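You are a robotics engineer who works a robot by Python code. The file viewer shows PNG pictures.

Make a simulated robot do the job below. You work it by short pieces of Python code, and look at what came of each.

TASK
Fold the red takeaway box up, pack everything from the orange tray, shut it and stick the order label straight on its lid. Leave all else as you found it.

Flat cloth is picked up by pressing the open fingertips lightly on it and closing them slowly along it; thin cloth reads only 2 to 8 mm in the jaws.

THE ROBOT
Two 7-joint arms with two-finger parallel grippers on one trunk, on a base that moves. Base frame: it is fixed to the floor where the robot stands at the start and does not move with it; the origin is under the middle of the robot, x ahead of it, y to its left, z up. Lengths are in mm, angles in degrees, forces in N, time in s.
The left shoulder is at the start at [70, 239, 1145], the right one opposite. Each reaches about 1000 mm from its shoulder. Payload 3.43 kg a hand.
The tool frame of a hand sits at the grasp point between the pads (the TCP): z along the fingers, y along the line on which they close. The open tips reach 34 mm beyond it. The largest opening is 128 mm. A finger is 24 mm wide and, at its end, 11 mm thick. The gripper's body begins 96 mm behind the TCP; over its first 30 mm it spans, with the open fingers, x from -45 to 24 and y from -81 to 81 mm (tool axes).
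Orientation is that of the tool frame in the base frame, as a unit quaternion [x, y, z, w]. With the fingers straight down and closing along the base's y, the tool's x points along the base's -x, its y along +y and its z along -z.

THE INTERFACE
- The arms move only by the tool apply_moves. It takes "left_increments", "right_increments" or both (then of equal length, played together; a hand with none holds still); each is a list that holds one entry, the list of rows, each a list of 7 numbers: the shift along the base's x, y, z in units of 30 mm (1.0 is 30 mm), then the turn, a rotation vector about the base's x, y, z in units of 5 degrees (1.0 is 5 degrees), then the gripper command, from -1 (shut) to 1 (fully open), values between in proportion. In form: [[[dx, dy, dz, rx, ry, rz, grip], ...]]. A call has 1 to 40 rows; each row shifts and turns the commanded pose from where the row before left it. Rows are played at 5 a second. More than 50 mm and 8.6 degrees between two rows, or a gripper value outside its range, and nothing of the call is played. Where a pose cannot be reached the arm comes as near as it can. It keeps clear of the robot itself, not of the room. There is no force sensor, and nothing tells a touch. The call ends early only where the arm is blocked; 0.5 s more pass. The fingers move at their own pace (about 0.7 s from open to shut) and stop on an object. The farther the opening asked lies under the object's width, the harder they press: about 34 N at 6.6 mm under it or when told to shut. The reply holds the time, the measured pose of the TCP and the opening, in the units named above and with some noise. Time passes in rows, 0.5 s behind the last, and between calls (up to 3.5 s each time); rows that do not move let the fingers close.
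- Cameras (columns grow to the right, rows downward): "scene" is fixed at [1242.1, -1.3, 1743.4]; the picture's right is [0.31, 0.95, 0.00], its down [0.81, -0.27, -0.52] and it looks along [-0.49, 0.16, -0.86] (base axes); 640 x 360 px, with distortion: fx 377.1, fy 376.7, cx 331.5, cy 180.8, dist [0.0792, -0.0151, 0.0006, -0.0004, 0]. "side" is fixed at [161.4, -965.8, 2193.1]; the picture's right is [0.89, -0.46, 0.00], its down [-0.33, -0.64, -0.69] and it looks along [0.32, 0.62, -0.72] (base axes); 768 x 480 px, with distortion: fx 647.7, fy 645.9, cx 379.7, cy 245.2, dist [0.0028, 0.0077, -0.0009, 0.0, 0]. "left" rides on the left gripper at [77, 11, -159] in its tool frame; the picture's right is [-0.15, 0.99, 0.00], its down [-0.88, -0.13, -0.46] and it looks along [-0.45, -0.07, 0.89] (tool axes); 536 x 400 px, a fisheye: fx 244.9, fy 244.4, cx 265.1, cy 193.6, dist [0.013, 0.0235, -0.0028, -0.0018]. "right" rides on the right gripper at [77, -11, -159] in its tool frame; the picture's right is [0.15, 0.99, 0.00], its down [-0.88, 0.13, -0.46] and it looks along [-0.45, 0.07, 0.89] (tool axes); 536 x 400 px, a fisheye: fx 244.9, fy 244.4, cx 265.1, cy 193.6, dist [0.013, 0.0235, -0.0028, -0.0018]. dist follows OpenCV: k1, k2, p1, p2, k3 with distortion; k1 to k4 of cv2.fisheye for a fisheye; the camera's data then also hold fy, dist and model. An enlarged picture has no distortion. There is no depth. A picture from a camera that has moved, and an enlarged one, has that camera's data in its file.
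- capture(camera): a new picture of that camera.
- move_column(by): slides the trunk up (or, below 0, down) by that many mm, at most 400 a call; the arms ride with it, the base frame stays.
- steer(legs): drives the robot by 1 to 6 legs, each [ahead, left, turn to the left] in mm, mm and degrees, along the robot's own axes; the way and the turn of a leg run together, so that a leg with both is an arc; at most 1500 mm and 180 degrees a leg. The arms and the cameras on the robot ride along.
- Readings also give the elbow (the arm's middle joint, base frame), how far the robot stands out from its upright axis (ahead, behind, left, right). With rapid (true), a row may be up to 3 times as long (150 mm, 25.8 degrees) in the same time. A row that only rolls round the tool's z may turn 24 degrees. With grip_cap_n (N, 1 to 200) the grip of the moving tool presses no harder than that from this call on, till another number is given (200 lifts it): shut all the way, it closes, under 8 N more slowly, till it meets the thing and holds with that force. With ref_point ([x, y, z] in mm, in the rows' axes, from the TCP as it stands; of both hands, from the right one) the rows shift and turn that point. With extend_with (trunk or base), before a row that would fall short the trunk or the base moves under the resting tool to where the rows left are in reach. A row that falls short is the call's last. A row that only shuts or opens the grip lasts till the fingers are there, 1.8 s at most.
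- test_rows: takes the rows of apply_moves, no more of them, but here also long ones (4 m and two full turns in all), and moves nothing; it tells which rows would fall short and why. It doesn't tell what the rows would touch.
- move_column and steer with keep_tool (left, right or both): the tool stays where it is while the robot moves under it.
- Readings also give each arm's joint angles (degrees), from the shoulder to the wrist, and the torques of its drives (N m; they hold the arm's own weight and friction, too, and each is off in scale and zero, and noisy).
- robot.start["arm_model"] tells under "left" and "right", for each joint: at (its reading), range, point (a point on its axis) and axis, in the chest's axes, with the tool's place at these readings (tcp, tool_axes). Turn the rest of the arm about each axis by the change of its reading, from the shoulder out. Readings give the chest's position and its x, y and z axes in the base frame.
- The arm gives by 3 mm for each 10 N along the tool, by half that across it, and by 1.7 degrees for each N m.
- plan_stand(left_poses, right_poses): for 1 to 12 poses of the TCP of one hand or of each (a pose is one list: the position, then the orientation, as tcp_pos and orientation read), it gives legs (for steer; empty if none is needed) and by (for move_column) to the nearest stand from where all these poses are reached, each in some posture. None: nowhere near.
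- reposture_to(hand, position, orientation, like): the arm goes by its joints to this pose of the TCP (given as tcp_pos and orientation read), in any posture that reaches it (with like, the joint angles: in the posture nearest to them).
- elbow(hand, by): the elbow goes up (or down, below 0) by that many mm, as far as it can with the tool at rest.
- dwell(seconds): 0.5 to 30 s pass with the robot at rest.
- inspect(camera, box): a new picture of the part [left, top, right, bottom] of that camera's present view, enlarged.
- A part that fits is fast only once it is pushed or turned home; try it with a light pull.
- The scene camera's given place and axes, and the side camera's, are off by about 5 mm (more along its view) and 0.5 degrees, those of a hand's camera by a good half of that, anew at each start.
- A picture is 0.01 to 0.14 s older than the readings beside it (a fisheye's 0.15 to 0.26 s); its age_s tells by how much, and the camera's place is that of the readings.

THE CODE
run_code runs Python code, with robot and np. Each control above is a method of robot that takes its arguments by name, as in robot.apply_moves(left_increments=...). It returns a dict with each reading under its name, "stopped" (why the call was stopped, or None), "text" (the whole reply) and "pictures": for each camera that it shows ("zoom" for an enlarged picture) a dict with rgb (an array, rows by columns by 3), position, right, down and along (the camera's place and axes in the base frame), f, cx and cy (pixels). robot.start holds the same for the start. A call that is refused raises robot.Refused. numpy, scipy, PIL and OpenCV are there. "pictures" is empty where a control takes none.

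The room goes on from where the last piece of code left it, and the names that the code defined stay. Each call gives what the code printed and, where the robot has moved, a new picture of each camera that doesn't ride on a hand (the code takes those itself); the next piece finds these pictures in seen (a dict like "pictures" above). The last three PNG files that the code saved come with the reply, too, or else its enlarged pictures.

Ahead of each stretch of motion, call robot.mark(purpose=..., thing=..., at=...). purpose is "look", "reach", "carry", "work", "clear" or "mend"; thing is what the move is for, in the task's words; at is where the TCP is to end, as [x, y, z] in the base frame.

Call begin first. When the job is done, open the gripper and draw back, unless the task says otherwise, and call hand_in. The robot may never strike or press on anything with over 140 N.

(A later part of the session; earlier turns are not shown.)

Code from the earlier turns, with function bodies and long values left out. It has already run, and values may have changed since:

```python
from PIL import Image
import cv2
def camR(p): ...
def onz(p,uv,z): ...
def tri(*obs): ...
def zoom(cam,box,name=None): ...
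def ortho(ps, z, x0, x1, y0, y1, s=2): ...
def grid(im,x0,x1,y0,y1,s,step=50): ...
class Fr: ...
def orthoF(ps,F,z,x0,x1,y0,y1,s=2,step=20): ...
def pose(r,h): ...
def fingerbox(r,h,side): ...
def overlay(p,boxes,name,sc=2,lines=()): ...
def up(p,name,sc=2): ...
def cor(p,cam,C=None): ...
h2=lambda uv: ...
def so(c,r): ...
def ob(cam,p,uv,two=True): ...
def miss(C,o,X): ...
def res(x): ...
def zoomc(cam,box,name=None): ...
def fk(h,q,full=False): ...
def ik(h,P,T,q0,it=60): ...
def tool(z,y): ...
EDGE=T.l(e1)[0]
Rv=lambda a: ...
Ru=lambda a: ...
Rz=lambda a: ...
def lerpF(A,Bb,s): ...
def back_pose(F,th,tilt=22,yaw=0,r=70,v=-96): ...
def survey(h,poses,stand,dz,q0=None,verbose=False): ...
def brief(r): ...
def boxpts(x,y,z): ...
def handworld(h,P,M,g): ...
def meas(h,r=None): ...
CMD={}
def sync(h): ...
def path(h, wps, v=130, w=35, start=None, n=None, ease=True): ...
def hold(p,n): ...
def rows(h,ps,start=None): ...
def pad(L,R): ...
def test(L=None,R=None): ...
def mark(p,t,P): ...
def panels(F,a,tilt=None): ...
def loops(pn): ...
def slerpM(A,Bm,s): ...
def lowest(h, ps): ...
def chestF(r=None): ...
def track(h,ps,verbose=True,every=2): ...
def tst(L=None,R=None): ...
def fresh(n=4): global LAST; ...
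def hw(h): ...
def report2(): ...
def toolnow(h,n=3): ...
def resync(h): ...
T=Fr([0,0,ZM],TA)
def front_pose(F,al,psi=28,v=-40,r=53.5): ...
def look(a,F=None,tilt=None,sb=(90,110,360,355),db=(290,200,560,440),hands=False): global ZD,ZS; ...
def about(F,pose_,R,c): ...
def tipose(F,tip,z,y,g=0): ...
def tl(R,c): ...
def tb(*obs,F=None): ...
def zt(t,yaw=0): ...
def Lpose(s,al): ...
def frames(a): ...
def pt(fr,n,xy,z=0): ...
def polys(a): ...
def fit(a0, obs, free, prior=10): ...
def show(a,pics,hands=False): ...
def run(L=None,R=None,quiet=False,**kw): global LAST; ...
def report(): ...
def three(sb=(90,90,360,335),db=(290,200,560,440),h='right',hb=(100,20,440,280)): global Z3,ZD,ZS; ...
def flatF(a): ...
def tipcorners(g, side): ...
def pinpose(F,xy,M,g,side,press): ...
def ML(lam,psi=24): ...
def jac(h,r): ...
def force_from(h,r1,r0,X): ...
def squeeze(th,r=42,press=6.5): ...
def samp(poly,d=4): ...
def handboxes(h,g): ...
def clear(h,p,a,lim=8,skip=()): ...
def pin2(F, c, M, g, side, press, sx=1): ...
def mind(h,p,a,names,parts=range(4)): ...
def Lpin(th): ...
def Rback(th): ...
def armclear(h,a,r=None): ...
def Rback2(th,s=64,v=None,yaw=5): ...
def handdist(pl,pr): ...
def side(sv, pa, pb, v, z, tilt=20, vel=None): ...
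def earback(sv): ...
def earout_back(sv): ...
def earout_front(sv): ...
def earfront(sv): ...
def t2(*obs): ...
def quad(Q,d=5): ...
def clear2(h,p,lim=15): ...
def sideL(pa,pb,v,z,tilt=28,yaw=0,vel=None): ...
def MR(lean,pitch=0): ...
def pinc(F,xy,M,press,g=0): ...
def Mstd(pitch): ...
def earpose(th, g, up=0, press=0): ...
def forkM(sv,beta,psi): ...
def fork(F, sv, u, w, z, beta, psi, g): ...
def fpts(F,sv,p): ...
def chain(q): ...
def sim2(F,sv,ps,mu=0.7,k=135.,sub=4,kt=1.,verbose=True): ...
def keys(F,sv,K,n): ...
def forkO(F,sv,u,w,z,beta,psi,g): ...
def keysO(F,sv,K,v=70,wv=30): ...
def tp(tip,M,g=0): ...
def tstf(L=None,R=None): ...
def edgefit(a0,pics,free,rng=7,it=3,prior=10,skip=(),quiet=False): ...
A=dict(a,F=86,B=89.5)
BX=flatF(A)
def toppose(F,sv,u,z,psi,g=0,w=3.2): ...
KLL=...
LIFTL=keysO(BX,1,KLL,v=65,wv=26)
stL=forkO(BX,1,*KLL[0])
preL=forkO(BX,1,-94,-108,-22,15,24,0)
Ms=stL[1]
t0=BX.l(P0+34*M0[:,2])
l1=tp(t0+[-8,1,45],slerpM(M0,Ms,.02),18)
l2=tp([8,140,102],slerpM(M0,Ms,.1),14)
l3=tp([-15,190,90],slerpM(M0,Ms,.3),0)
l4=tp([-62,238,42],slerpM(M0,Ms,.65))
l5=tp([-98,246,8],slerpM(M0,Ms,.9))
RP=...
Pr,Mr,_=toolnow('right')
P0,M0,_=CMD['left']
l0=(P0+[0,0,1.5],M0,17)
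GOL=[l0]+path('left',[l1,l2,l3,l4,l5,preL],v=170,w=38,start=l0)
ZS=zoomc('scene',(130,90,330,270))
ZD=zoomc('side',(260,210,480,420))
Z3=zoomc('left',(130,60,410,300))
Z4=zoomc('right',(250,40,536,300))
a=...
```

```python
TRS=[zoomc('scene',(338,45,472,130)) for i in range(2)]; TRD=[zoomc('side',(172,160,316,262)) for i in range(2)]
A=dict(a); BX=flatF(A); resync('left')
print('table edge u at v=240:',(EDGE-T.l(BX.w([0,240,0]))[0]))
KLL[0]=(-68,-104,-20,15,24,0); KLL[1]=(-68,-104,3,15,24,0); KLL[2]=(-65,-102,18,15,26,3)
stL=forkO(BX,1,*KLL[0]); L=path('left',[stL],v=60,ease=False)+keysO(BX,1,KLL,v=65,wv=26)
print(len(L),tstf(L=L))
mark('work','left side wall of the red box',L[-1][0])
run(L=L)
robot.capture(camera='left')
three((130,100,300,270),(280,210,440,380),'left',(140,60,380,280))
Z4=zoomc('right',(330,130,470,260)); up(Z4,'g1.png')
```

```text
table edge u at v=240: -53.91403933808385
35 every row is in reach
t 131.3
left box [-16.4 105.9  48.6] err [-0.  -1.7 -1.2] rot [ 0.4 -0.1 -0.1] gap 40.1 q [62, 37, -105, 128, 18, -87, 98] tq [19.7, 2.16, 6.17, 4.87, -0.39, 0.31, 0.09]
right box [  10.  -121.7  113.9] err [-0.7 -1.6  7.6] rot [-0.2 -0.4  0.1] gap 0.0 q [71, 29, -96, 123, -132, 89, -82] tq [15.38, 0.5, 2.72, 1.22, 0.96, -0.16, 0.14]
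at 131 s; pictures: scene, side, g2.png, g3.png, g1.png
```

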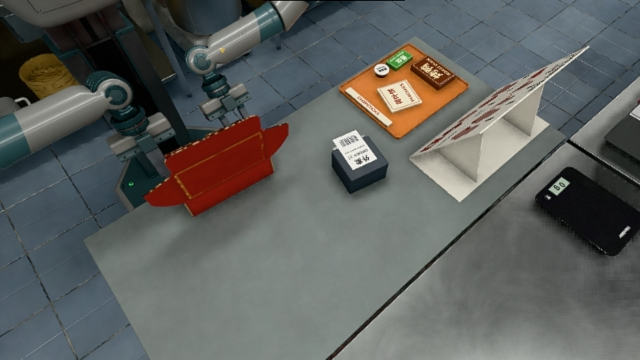

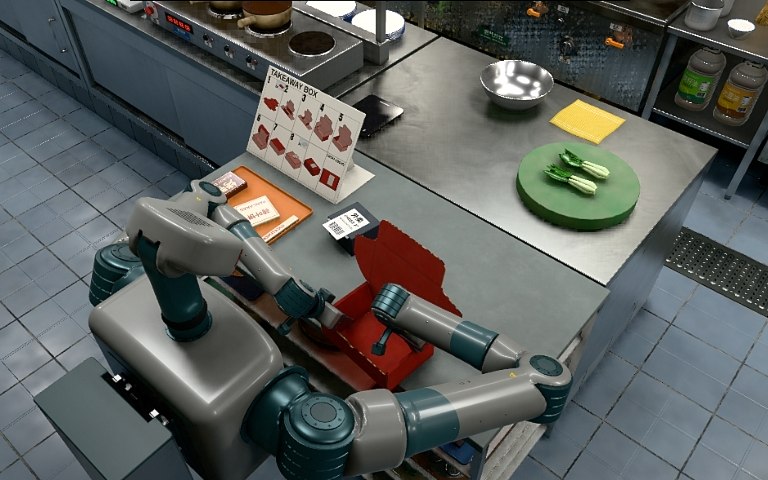

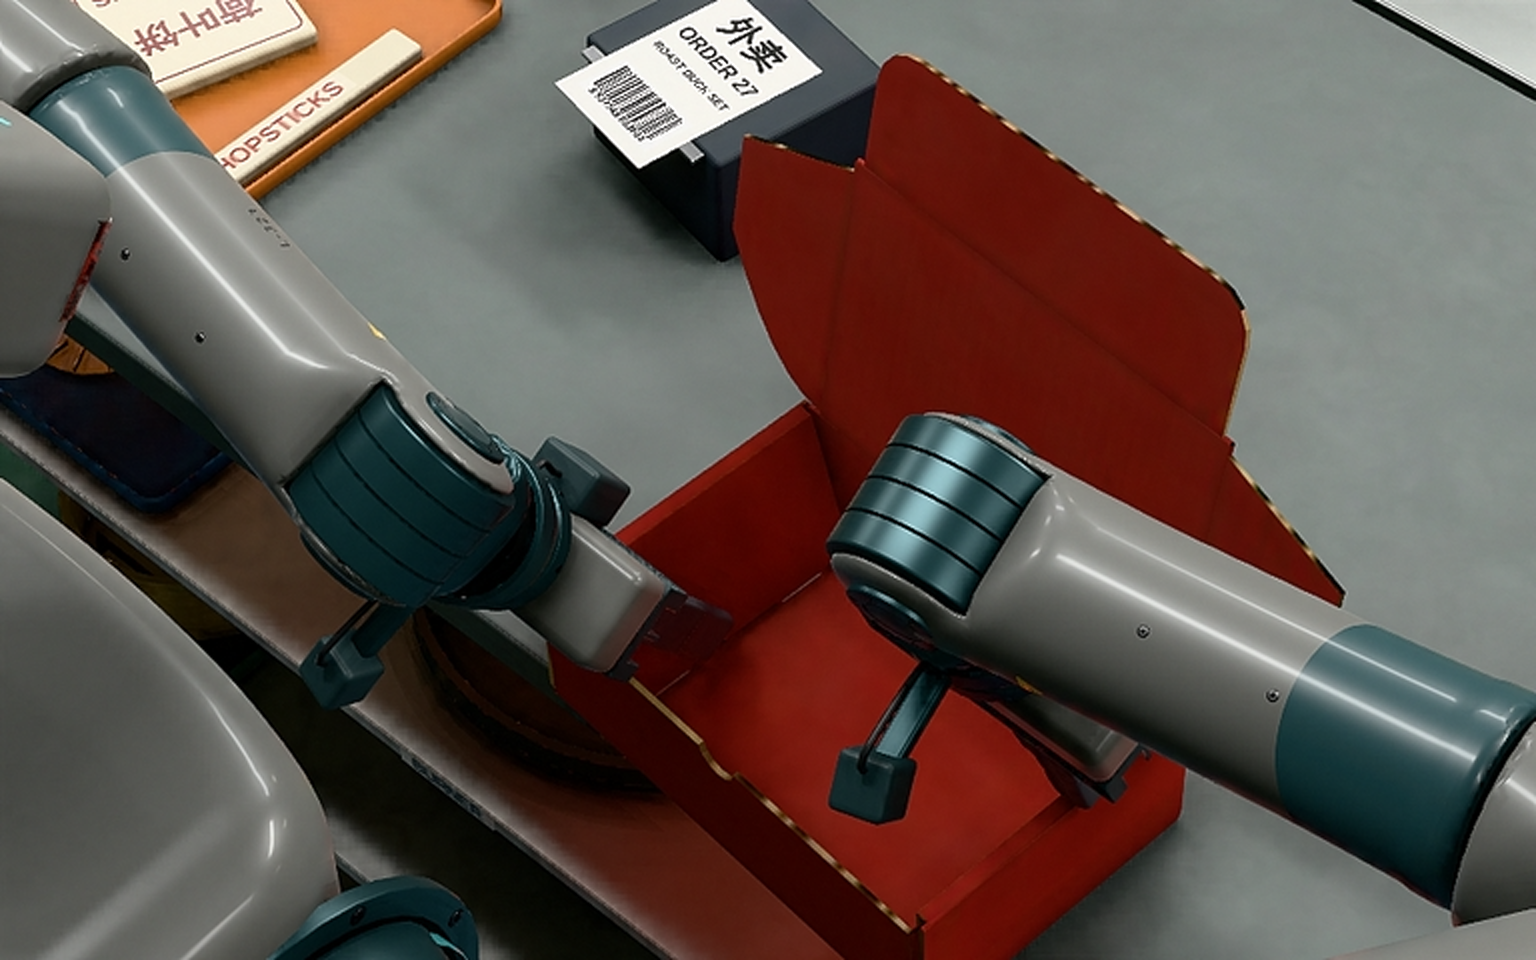

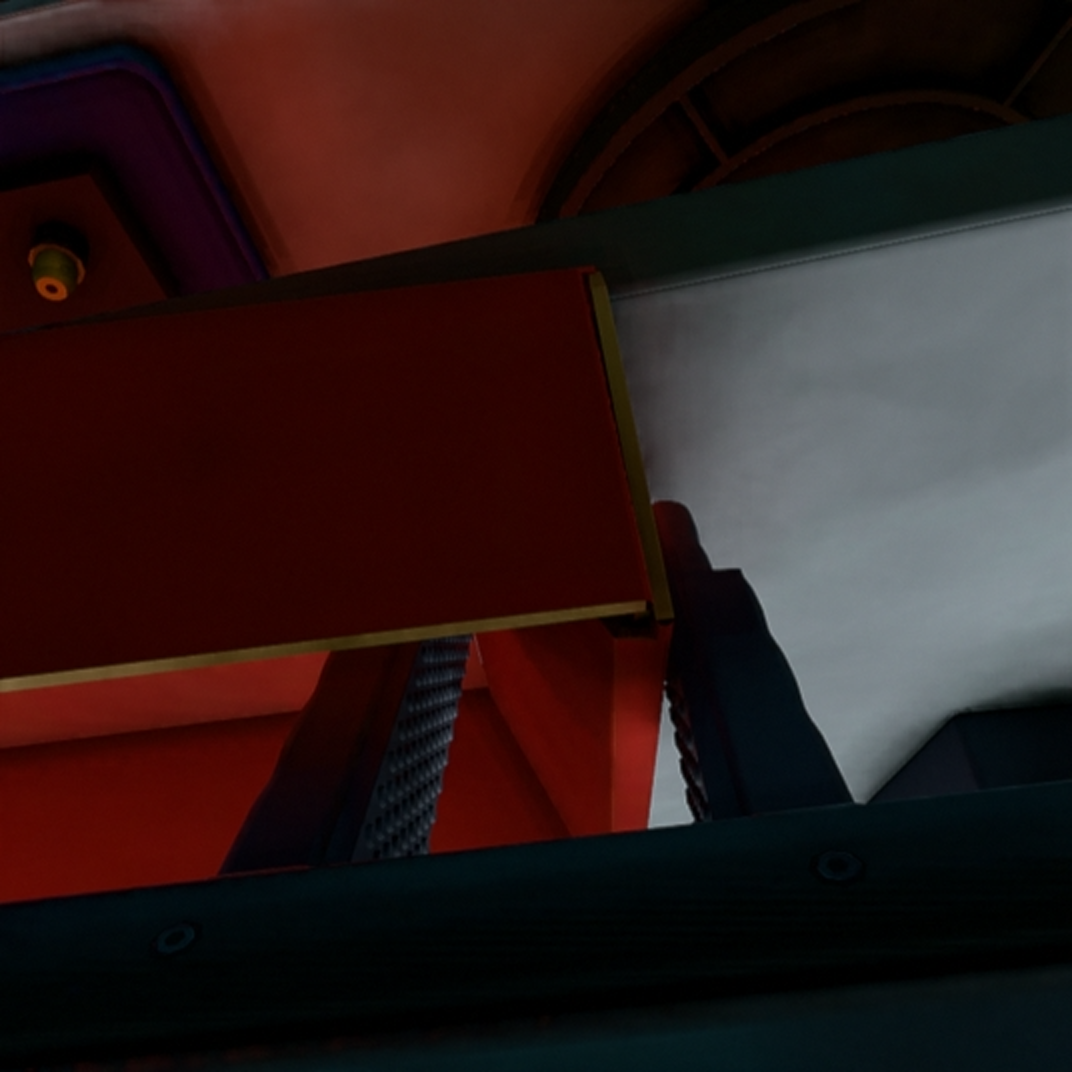

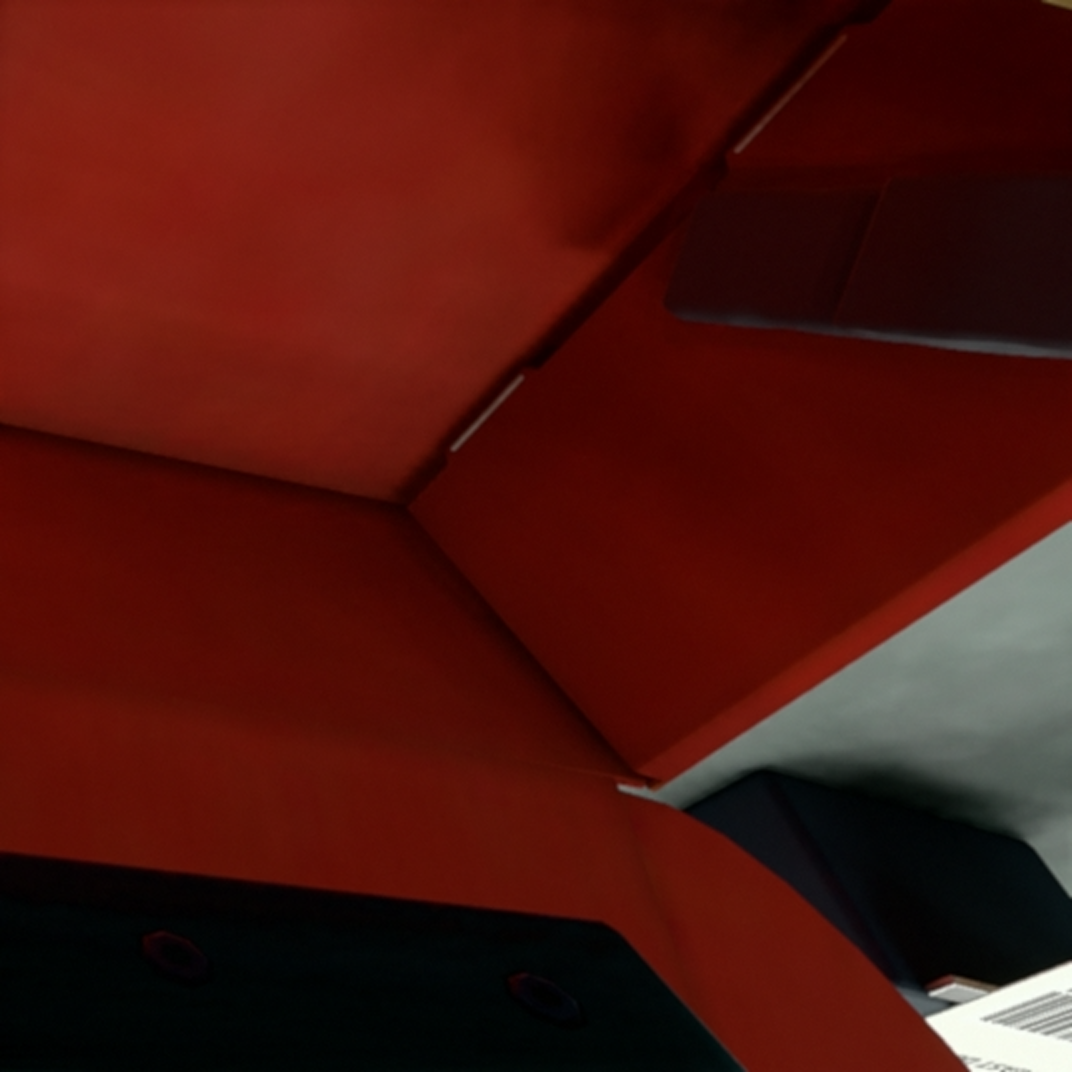

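```python
a=dict(A,oL=90,sL=80,iL=80,FL=90,BL=90,yaw=-6,x=514,y=-314,sR=90,iR=90)
obs=[(ZD,'oL',(80.3,78,-1.4),(806,403)),(ZD,'lid',(154.8,111.2,0),(862,160)),(ZD,'lid',(154.8,-111.2,0),(1232,440)),(ZD,'lidL',(148.3*0+123.5,69.2,0),(745,136)),(ZD,'F',(78.2,-120.3,0),(912,925)),(ZD,'oR',(80.3,0,-1.4),(1181,818)),(ZD,'oL',(-80.3,0,0),(553,684)),
(Z3,'oL',(-80.3,0,0),(597,274)),(Z3,'oL',(-80.3,78,0),(664,617)),(Z3,'F',(78.2,120.3,0),(646,607))]
a=fit(a,obs,['x','y','yaw','lid','oL','F'],prior=30)
a=edgefit(a,[ZS,ZD],['x','y','yaw','B','lid','lidL','lidR','tuck'],rng=10,skip=('F','FR','iR','sR','FL','iL'))
Fb=flatF(a); Pl,Ml,gl=toolnow('left'); print('pads',Fb.l(Pl+Ml@[11,gl/2,33]),Fb.l(Pl+Ml@[11,-gl/2,33]), 'y',Ml[:,1]@Fb.R)
Pr,Mr,_=toolnow('right'); print('R tip',Fb.l(Pr+Mr@[11,0,33]))
show(a,[ZS,ZD,Z3])
```

```text
{'x': 516.3, 'y': -315.8, 'F': 87.0, 'B': 91.1, 'z': 0.0, 'roll': 0.0, 'pitch': 0.0, 'yaw': -6.2, 'lid': -11.4, 'oL': 90.8, 'oR': 89.0, 'BR': 90.0, 'lidR': -0.5, 'FL': 90.0, 'FR': 90.0, 'BL': 90.0, 'lidL': 1.4, 'sR': 90.0, 'iR': 90.0, 'tuck': -1.4, 'sL': 80.0, 'iL': 80.0}
miss [1.9 0.6 0.5 0.8 1.2 0.8 2.2 0.7 1.7 2.1]
{'x': 516.3, 'y': -315.7, 'yaw': -6.1, 'B': 89.4, 'lid': -8.3, 'lidL': 1.1, 'lidR': -1.1, 'tuck': -0.9} n 387 median miss 0.68
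pads [-28.3 128.6  15.6] [-25.4  88.6  14. ] y [-0.1  1.   0. ]
R tip [  11.7 -120.8   77.6]
at 131 s; pictures: g1.png, g2.png, g3.png
```

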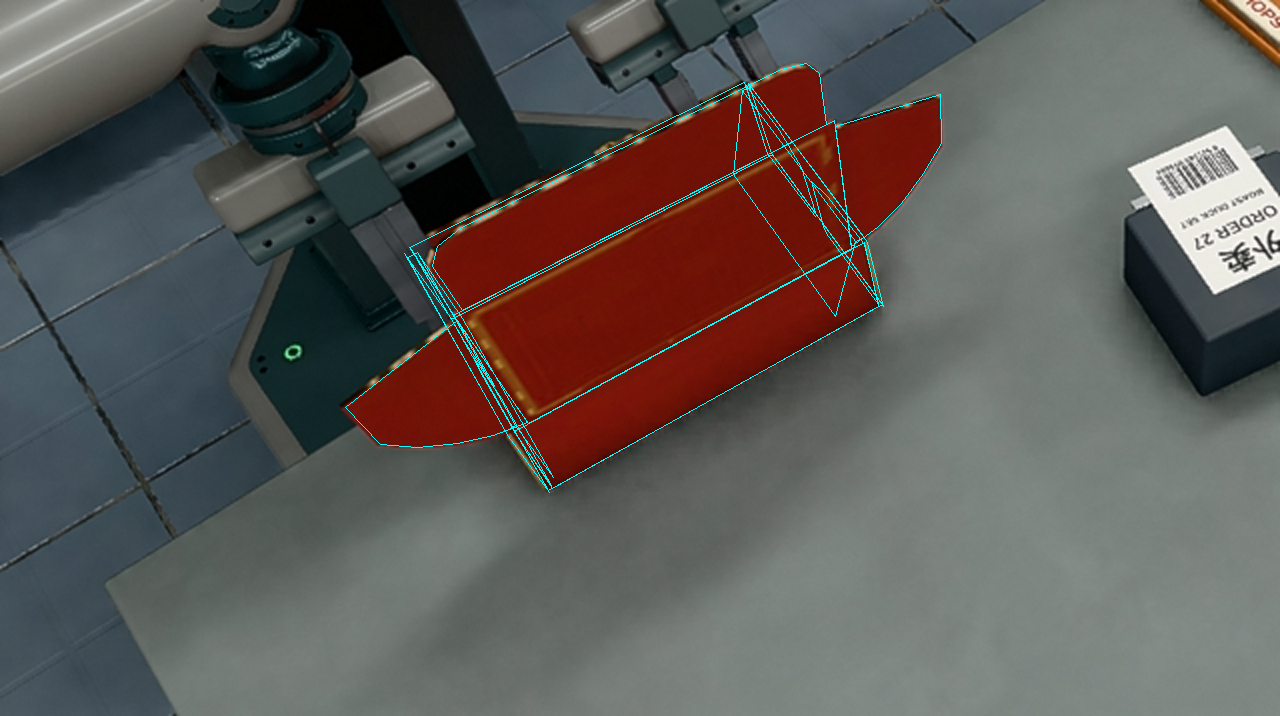

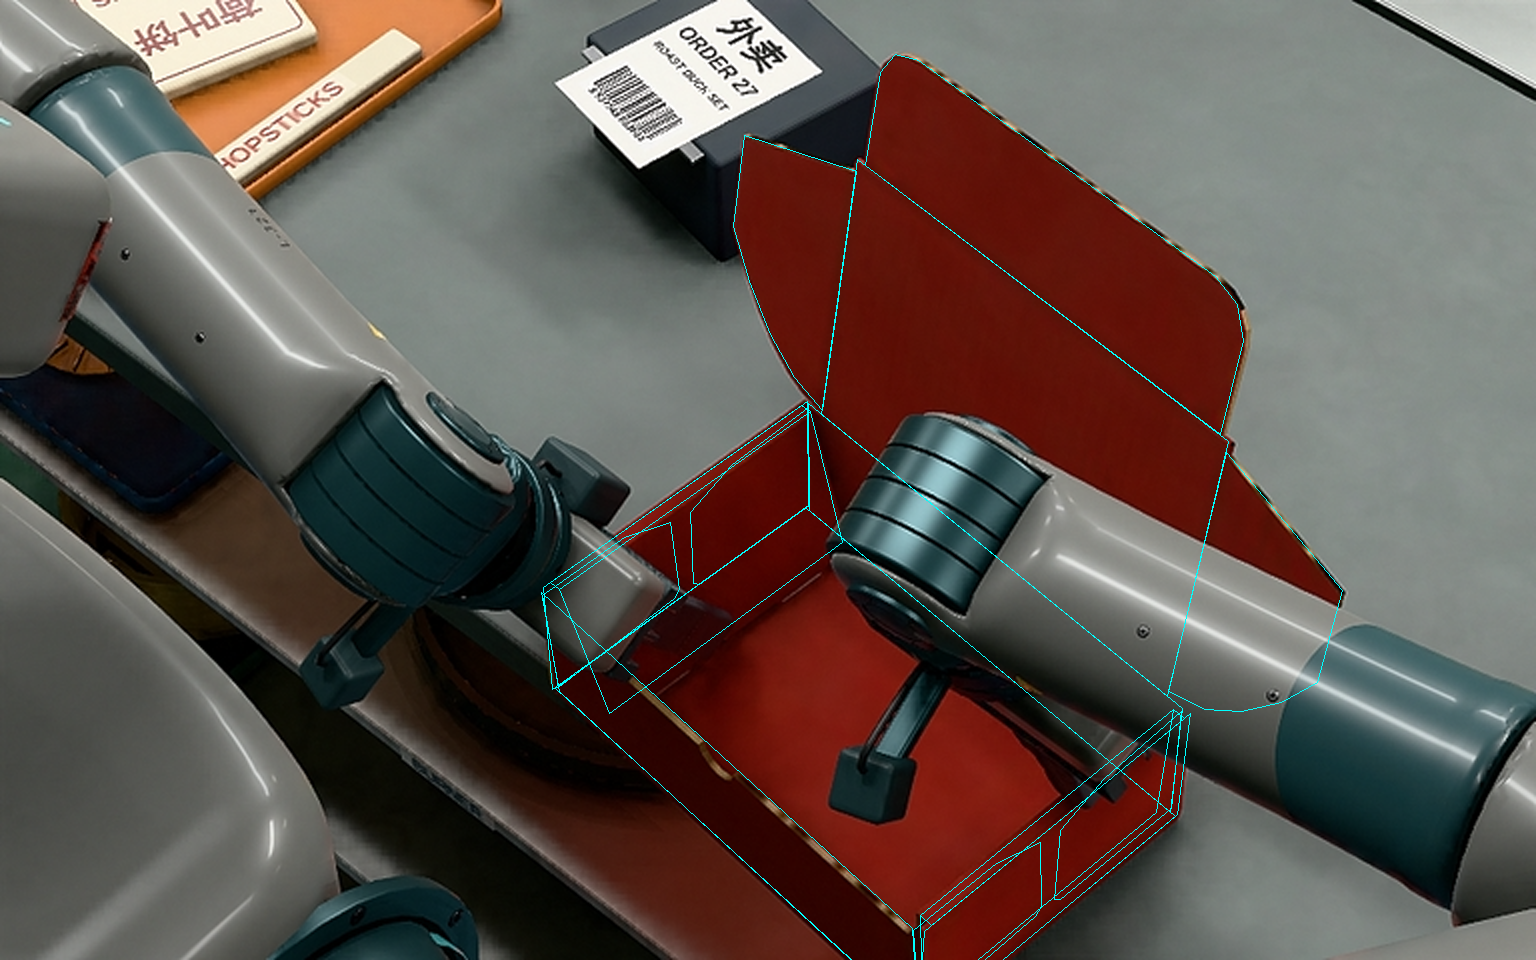

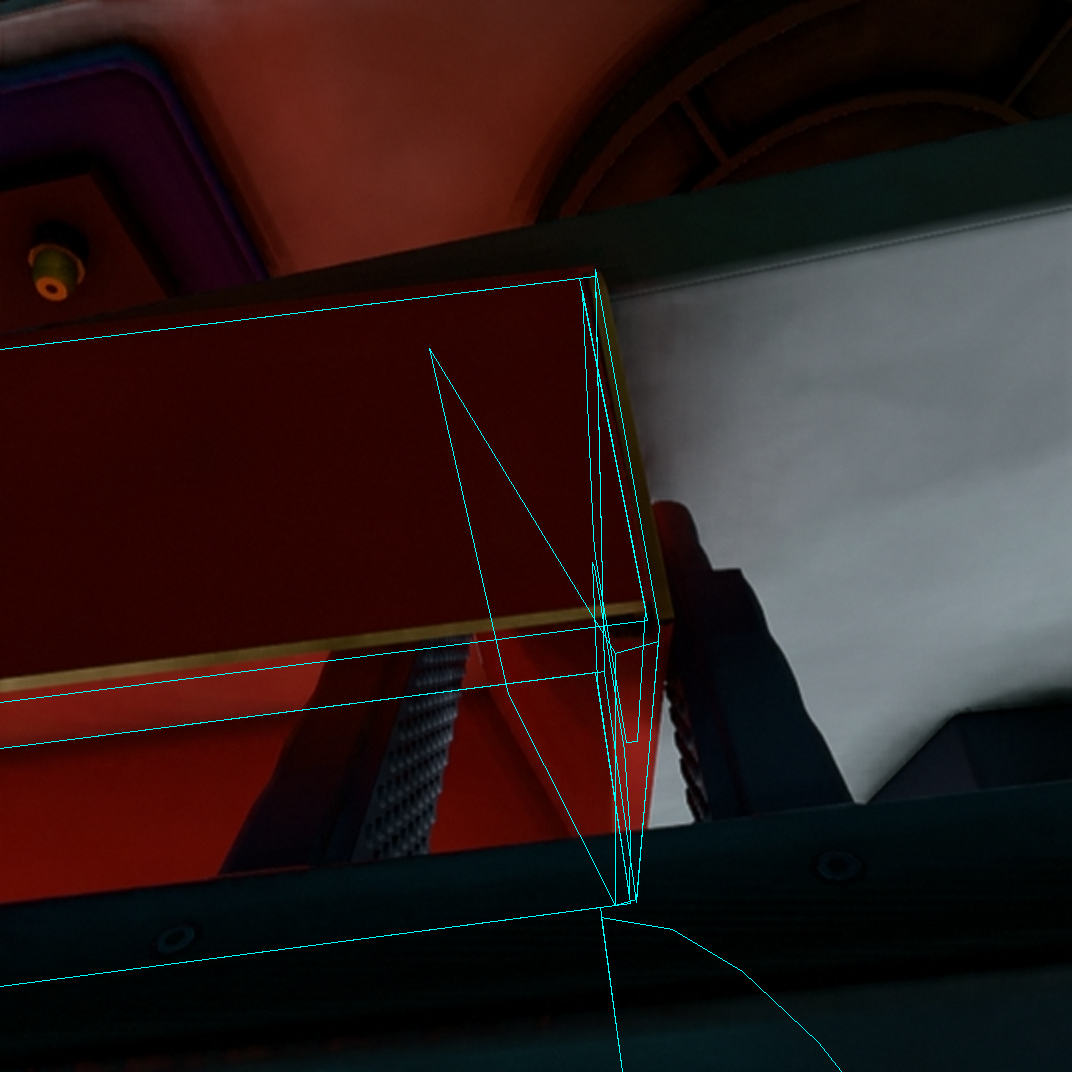

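```python
A=dict(a); BX=flatF(A); resync('left'); CMD['left']=CMD['left'][:2]+(40,)
e=forkO(BX,1,-26.5,-0.3,15.6,90,56,6); s0=CMD['left']; M_=s0[1]
def lerpO(s0,e,f,sv):
    c=lambda g:np.array([11,sv*g/2,33.]); g=s0[2]*(1-f)+e[2]*f; M=slerpM(s0[1],e[1],min(1,f*1.4)); X=(s0[0]+s0[1]@c(s0[2]))*(1-f)+(e[0]+e[1]@c(e[2]))*f
    return (X-M@c(g),M,g)
L=[lerpO(s0,e,f,1) for f in np.linspace(0,1,6)[1:]]+[e]
print([clear('left',p,dict(A,sL=90,iL=90),8,skip=('oL','sL','iL','FL','BL')) for p in L])
mark('work','left inner wall of the red box',e[0])
run(L=L)
robot.capture(camera='left')
three((130,100,300,270),(280,210,440,380),'left',(190,110,340,260))
Z4=zoomc('right',(370,130,470,240)); Image.fromarray(np.clip(cv2.resize(Z4['rgb'],None,fx=2,fy=2,interpolation=cv2.INTER_CUBIC)*1.5,0,255).astype(np.uint8)).save('g1.png')
```

```text
['fing+/F 8', 'fing-/F 8', 'fing-/F 8', '', '', '']
t 132.8
left box [-35.9 116.9  51. ] err [-0.1 -3.6  1.9] rot [-0.1 -0.2  0.3] gap 8.9 q [63, 42, -106, 129, 17, -80, 95] tq [17.92, 5.26, 3.75, 2.99, -0.01, -0.44, 0.07]
right box [  10.  -122.   114.5] err [ 0.7 -3.7  8.2] rot [-0.2 -0.4  0.1] gap 0.0 q [71, 29, -96, 123, -132, 90, -82] tq [15.13, -0.56, 3.22, 2.05, 1.11, -0.5, 0.16]
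at 133 s; pictures: scene, side, g2.png, g3.png, g1.png
```

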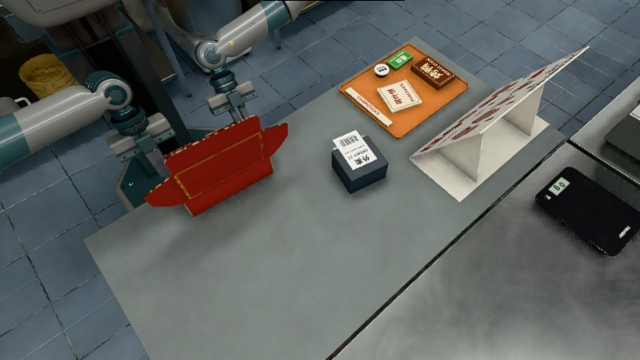

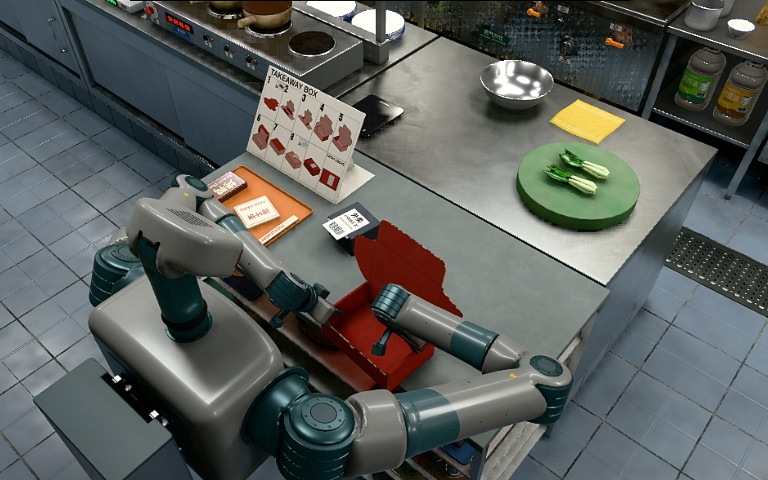

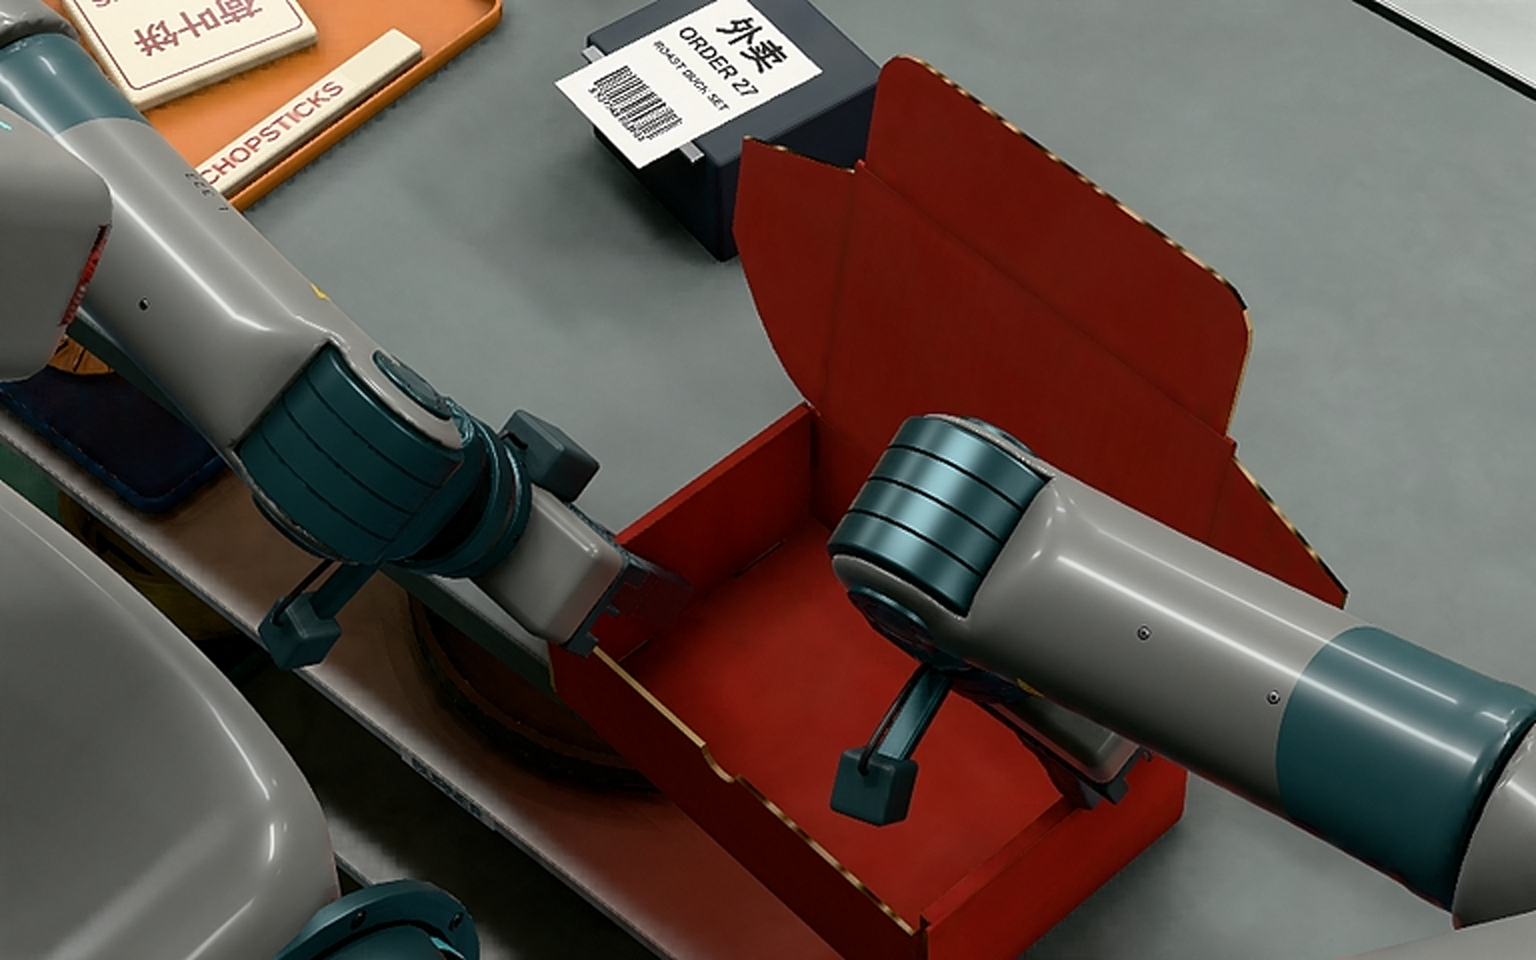

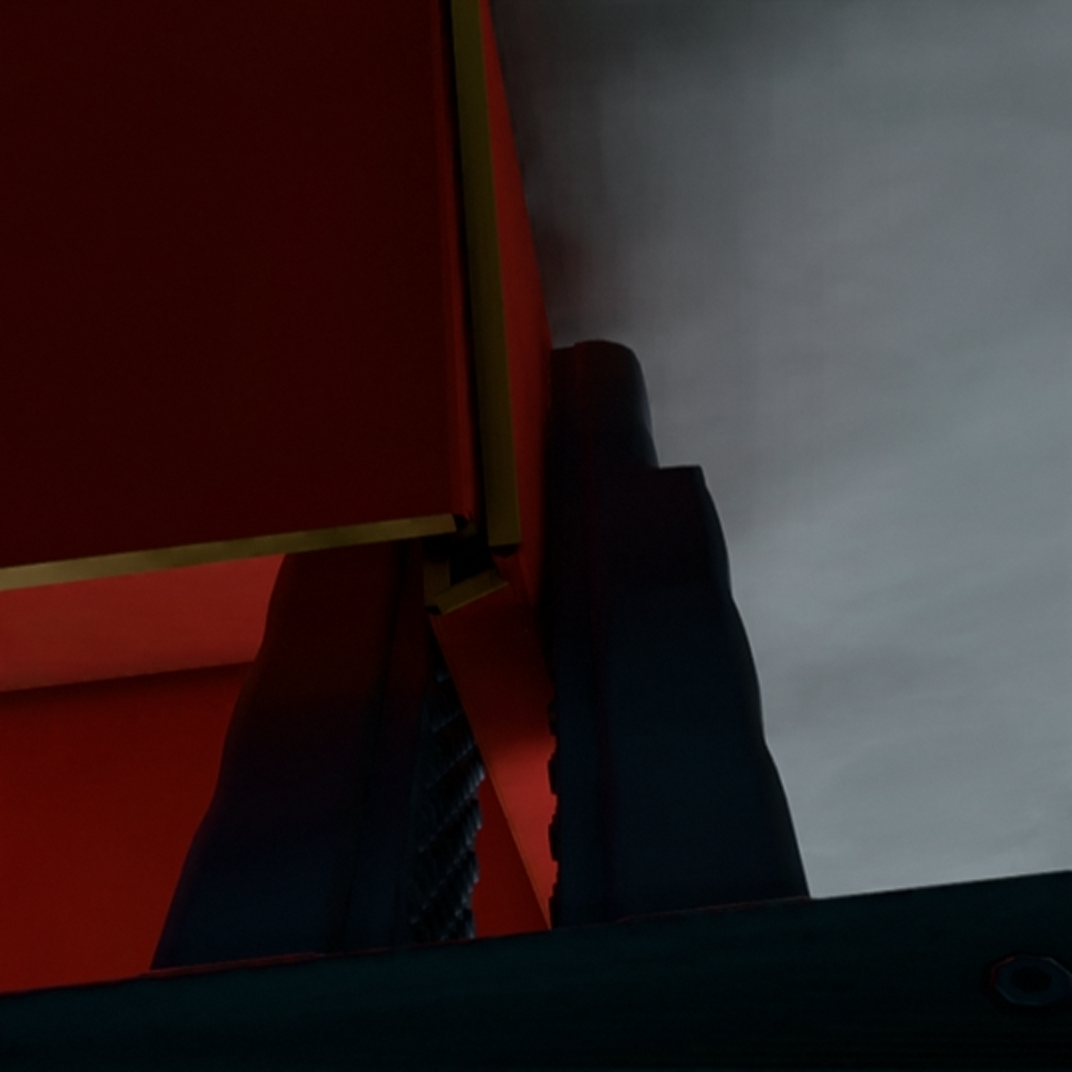

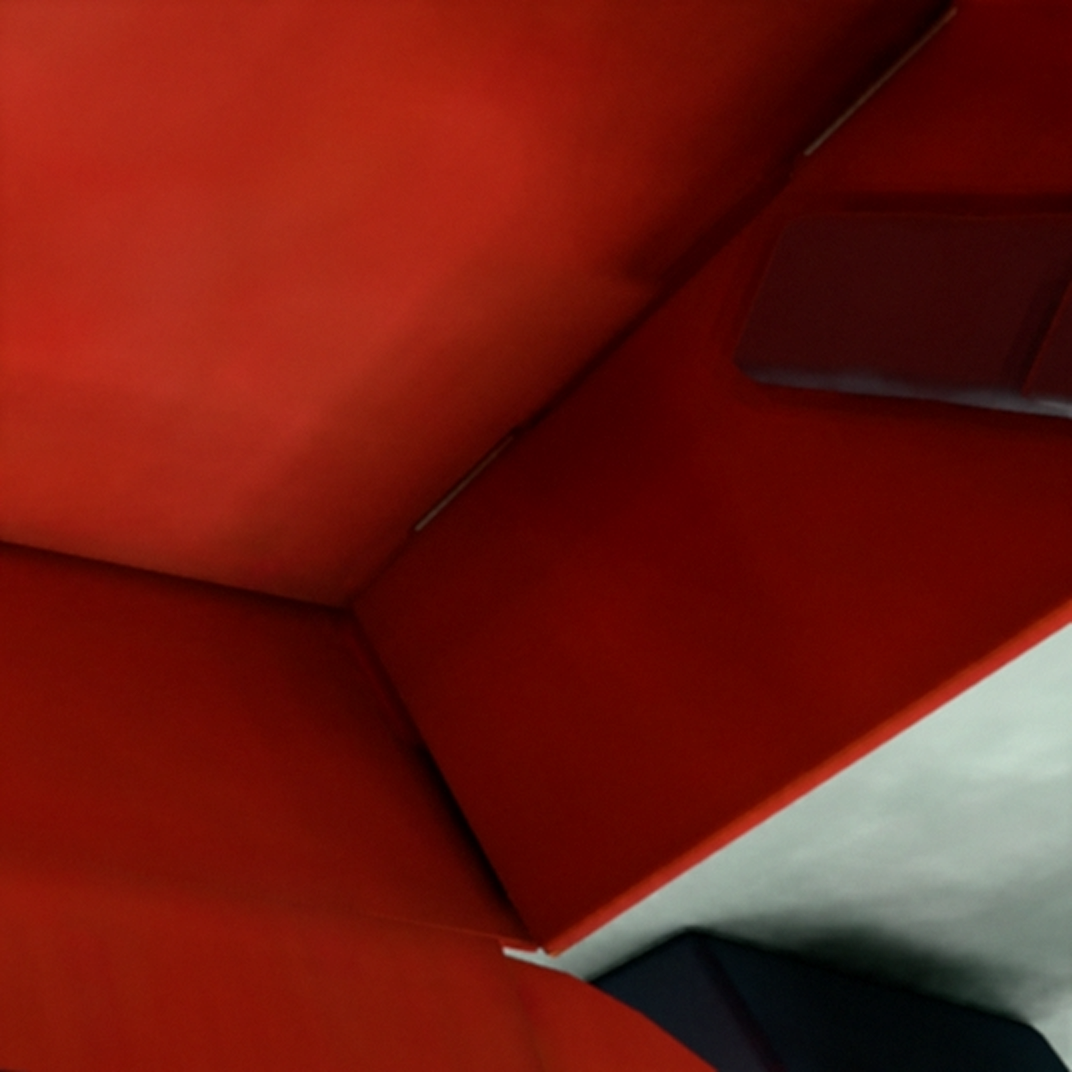

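```python
up(TRS[0],'g1.png'); up(TRD[0],'g2.png')
Image.fromarray(orthoF([TRS[0]],T,15,440,840,90,540,s=2.2,step=50)).save('g3.png')
```

```text
at 133 s; pictures: g1.png, g2.png, g3.png
```

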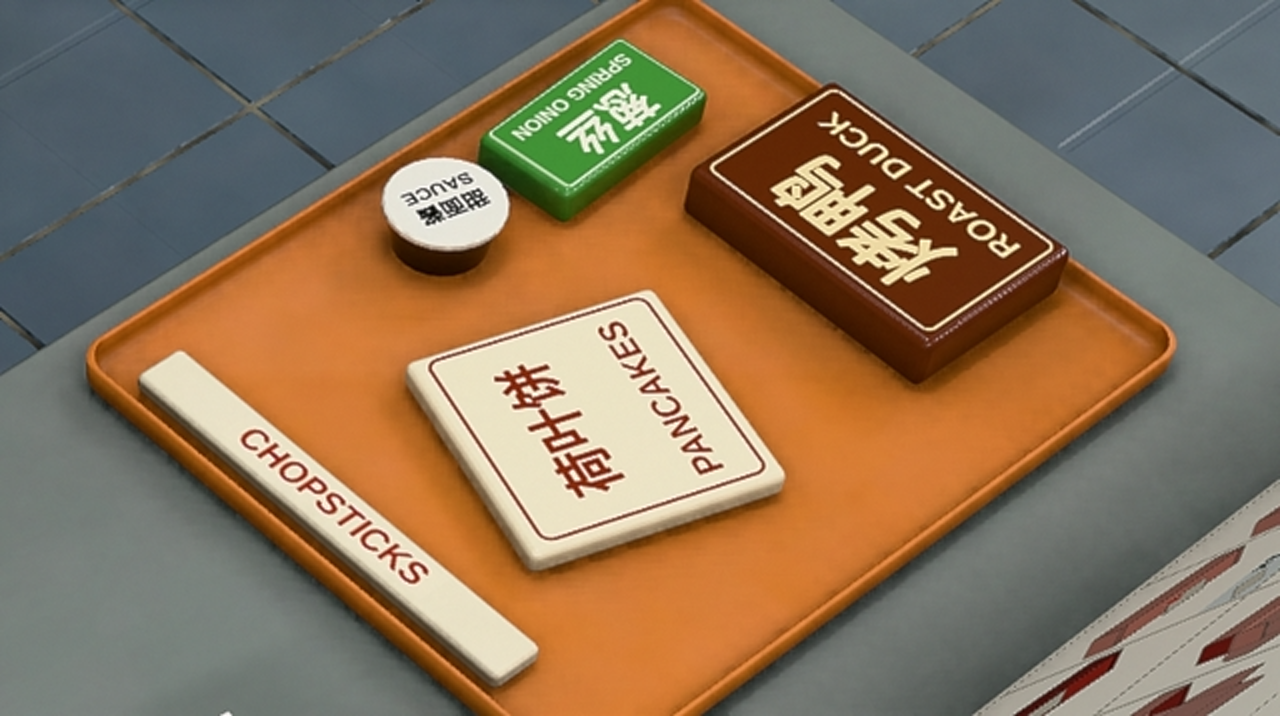

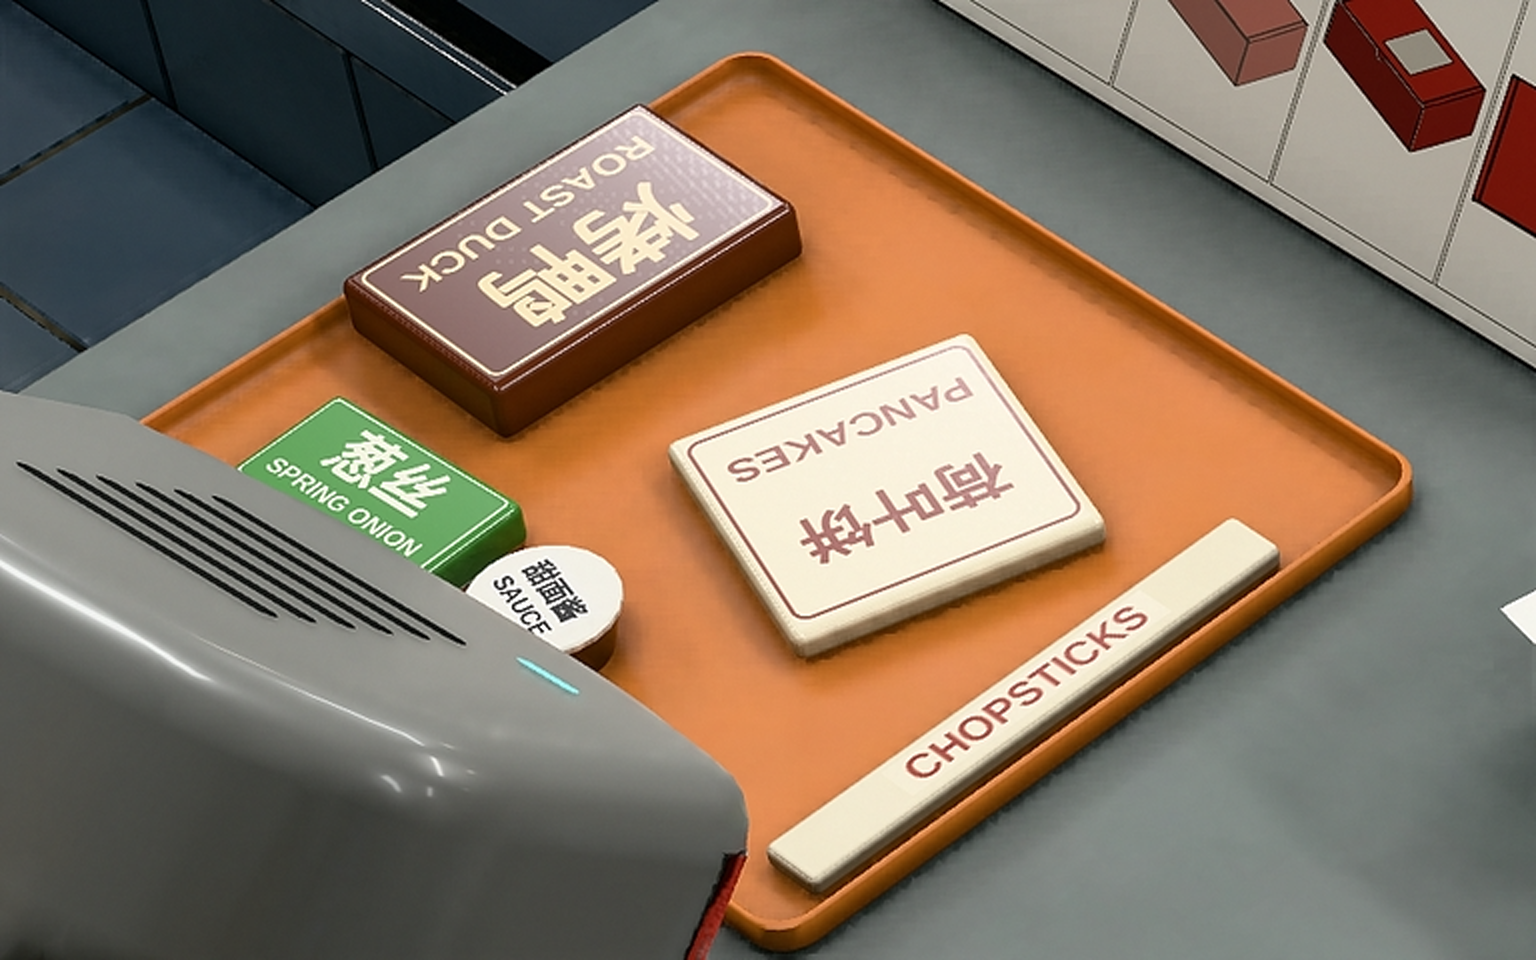

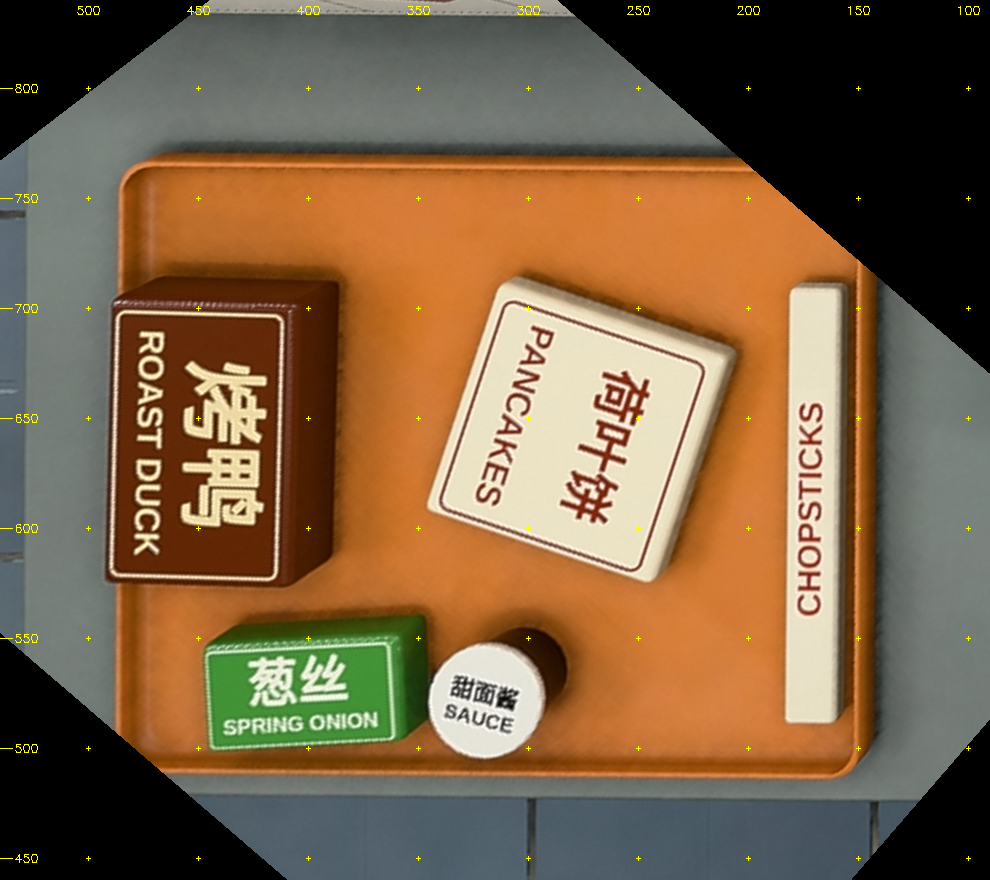

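```python
S,D=TRS[0],TRD[0]
PTS={'duck':[((829,84),(346,282)),((1068,250),(640,104)),((930,345),(792,203)),((692,170),(499,385))],
'pan':[((652,290),(669,443)),((784,476),(967,334)),((534,560),(1103,520)),((406,365),(801,638))],
'chop':[((180,351),(768,848)),((537,647),(1232,517)),((497,677),(1279,548)),((139,376),(815,882))],
'onion':[((705,92),(338,396)),((566,194),(520,503))],'sauce':[((446,204),(545,598))],
'duckb':[((918,383),(802,252)),((686,208),(506,437))],'panb':[((535,572),(1106,540))],'rim':[((1171,340),(752,55)),((91,355),(775,928))]}
for k,v in PTS.items():
    print(k,[tb((S,a_),(D,b_),F=T) for a_,b_ in v])
```

```text
duck [([582.2, 479.5, 25.6], [0.8, 0.8]), ([708.3, 478.0, 25.4], [0.1, 0.1]), ([706.8, 396.8, 26.0], [0.5, 0.5]), ([581.2, 397.8, 27.6], [1.0, 1.0])]
pan [([608.4, 348.5, 12.9], [0.3, 0.3]), ([709.2, 314.1, 12.9], [0.3, 0.3]), ([676.2, 212.3, 12.8], [0.8, 0.8]), ([574.7, 244.6, 14.4], [0.3, 0.3])]
chop [([508.7, 185.9, 10.0], [0.1, 0.1]), ([705.7, 183.3, 11.3], [0.3, 0.3]), ([705.9, 162.0, 10.7], [0.1, 0.1]), ([508.5, 164.1, 10.3], [0.2, 0.2])]
onion [([548.1, 443.1, 19.3], [0.4, 0.4]), ([553.2, 355.4, 20.6], [0.6, 0.6])]
sauce [([528.0, 311.7, 23.8], [0.5, 0.5])]
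duckb [([706.8, 396.9, 4.7], [0.2, 0.2]), ([580.3, 400.5, 4.4], [0.0, 0.0])]
panb [([676.4, 213.5, 4.0], [0.3, 0.3])]
rim [([760.5, 482.6, 12.8], [0.1, 0.1]), ([487.5, 158.1, 10.2], [0.4, 0.4])]
at 133 s; pictures: none, as the robot has not moved
```

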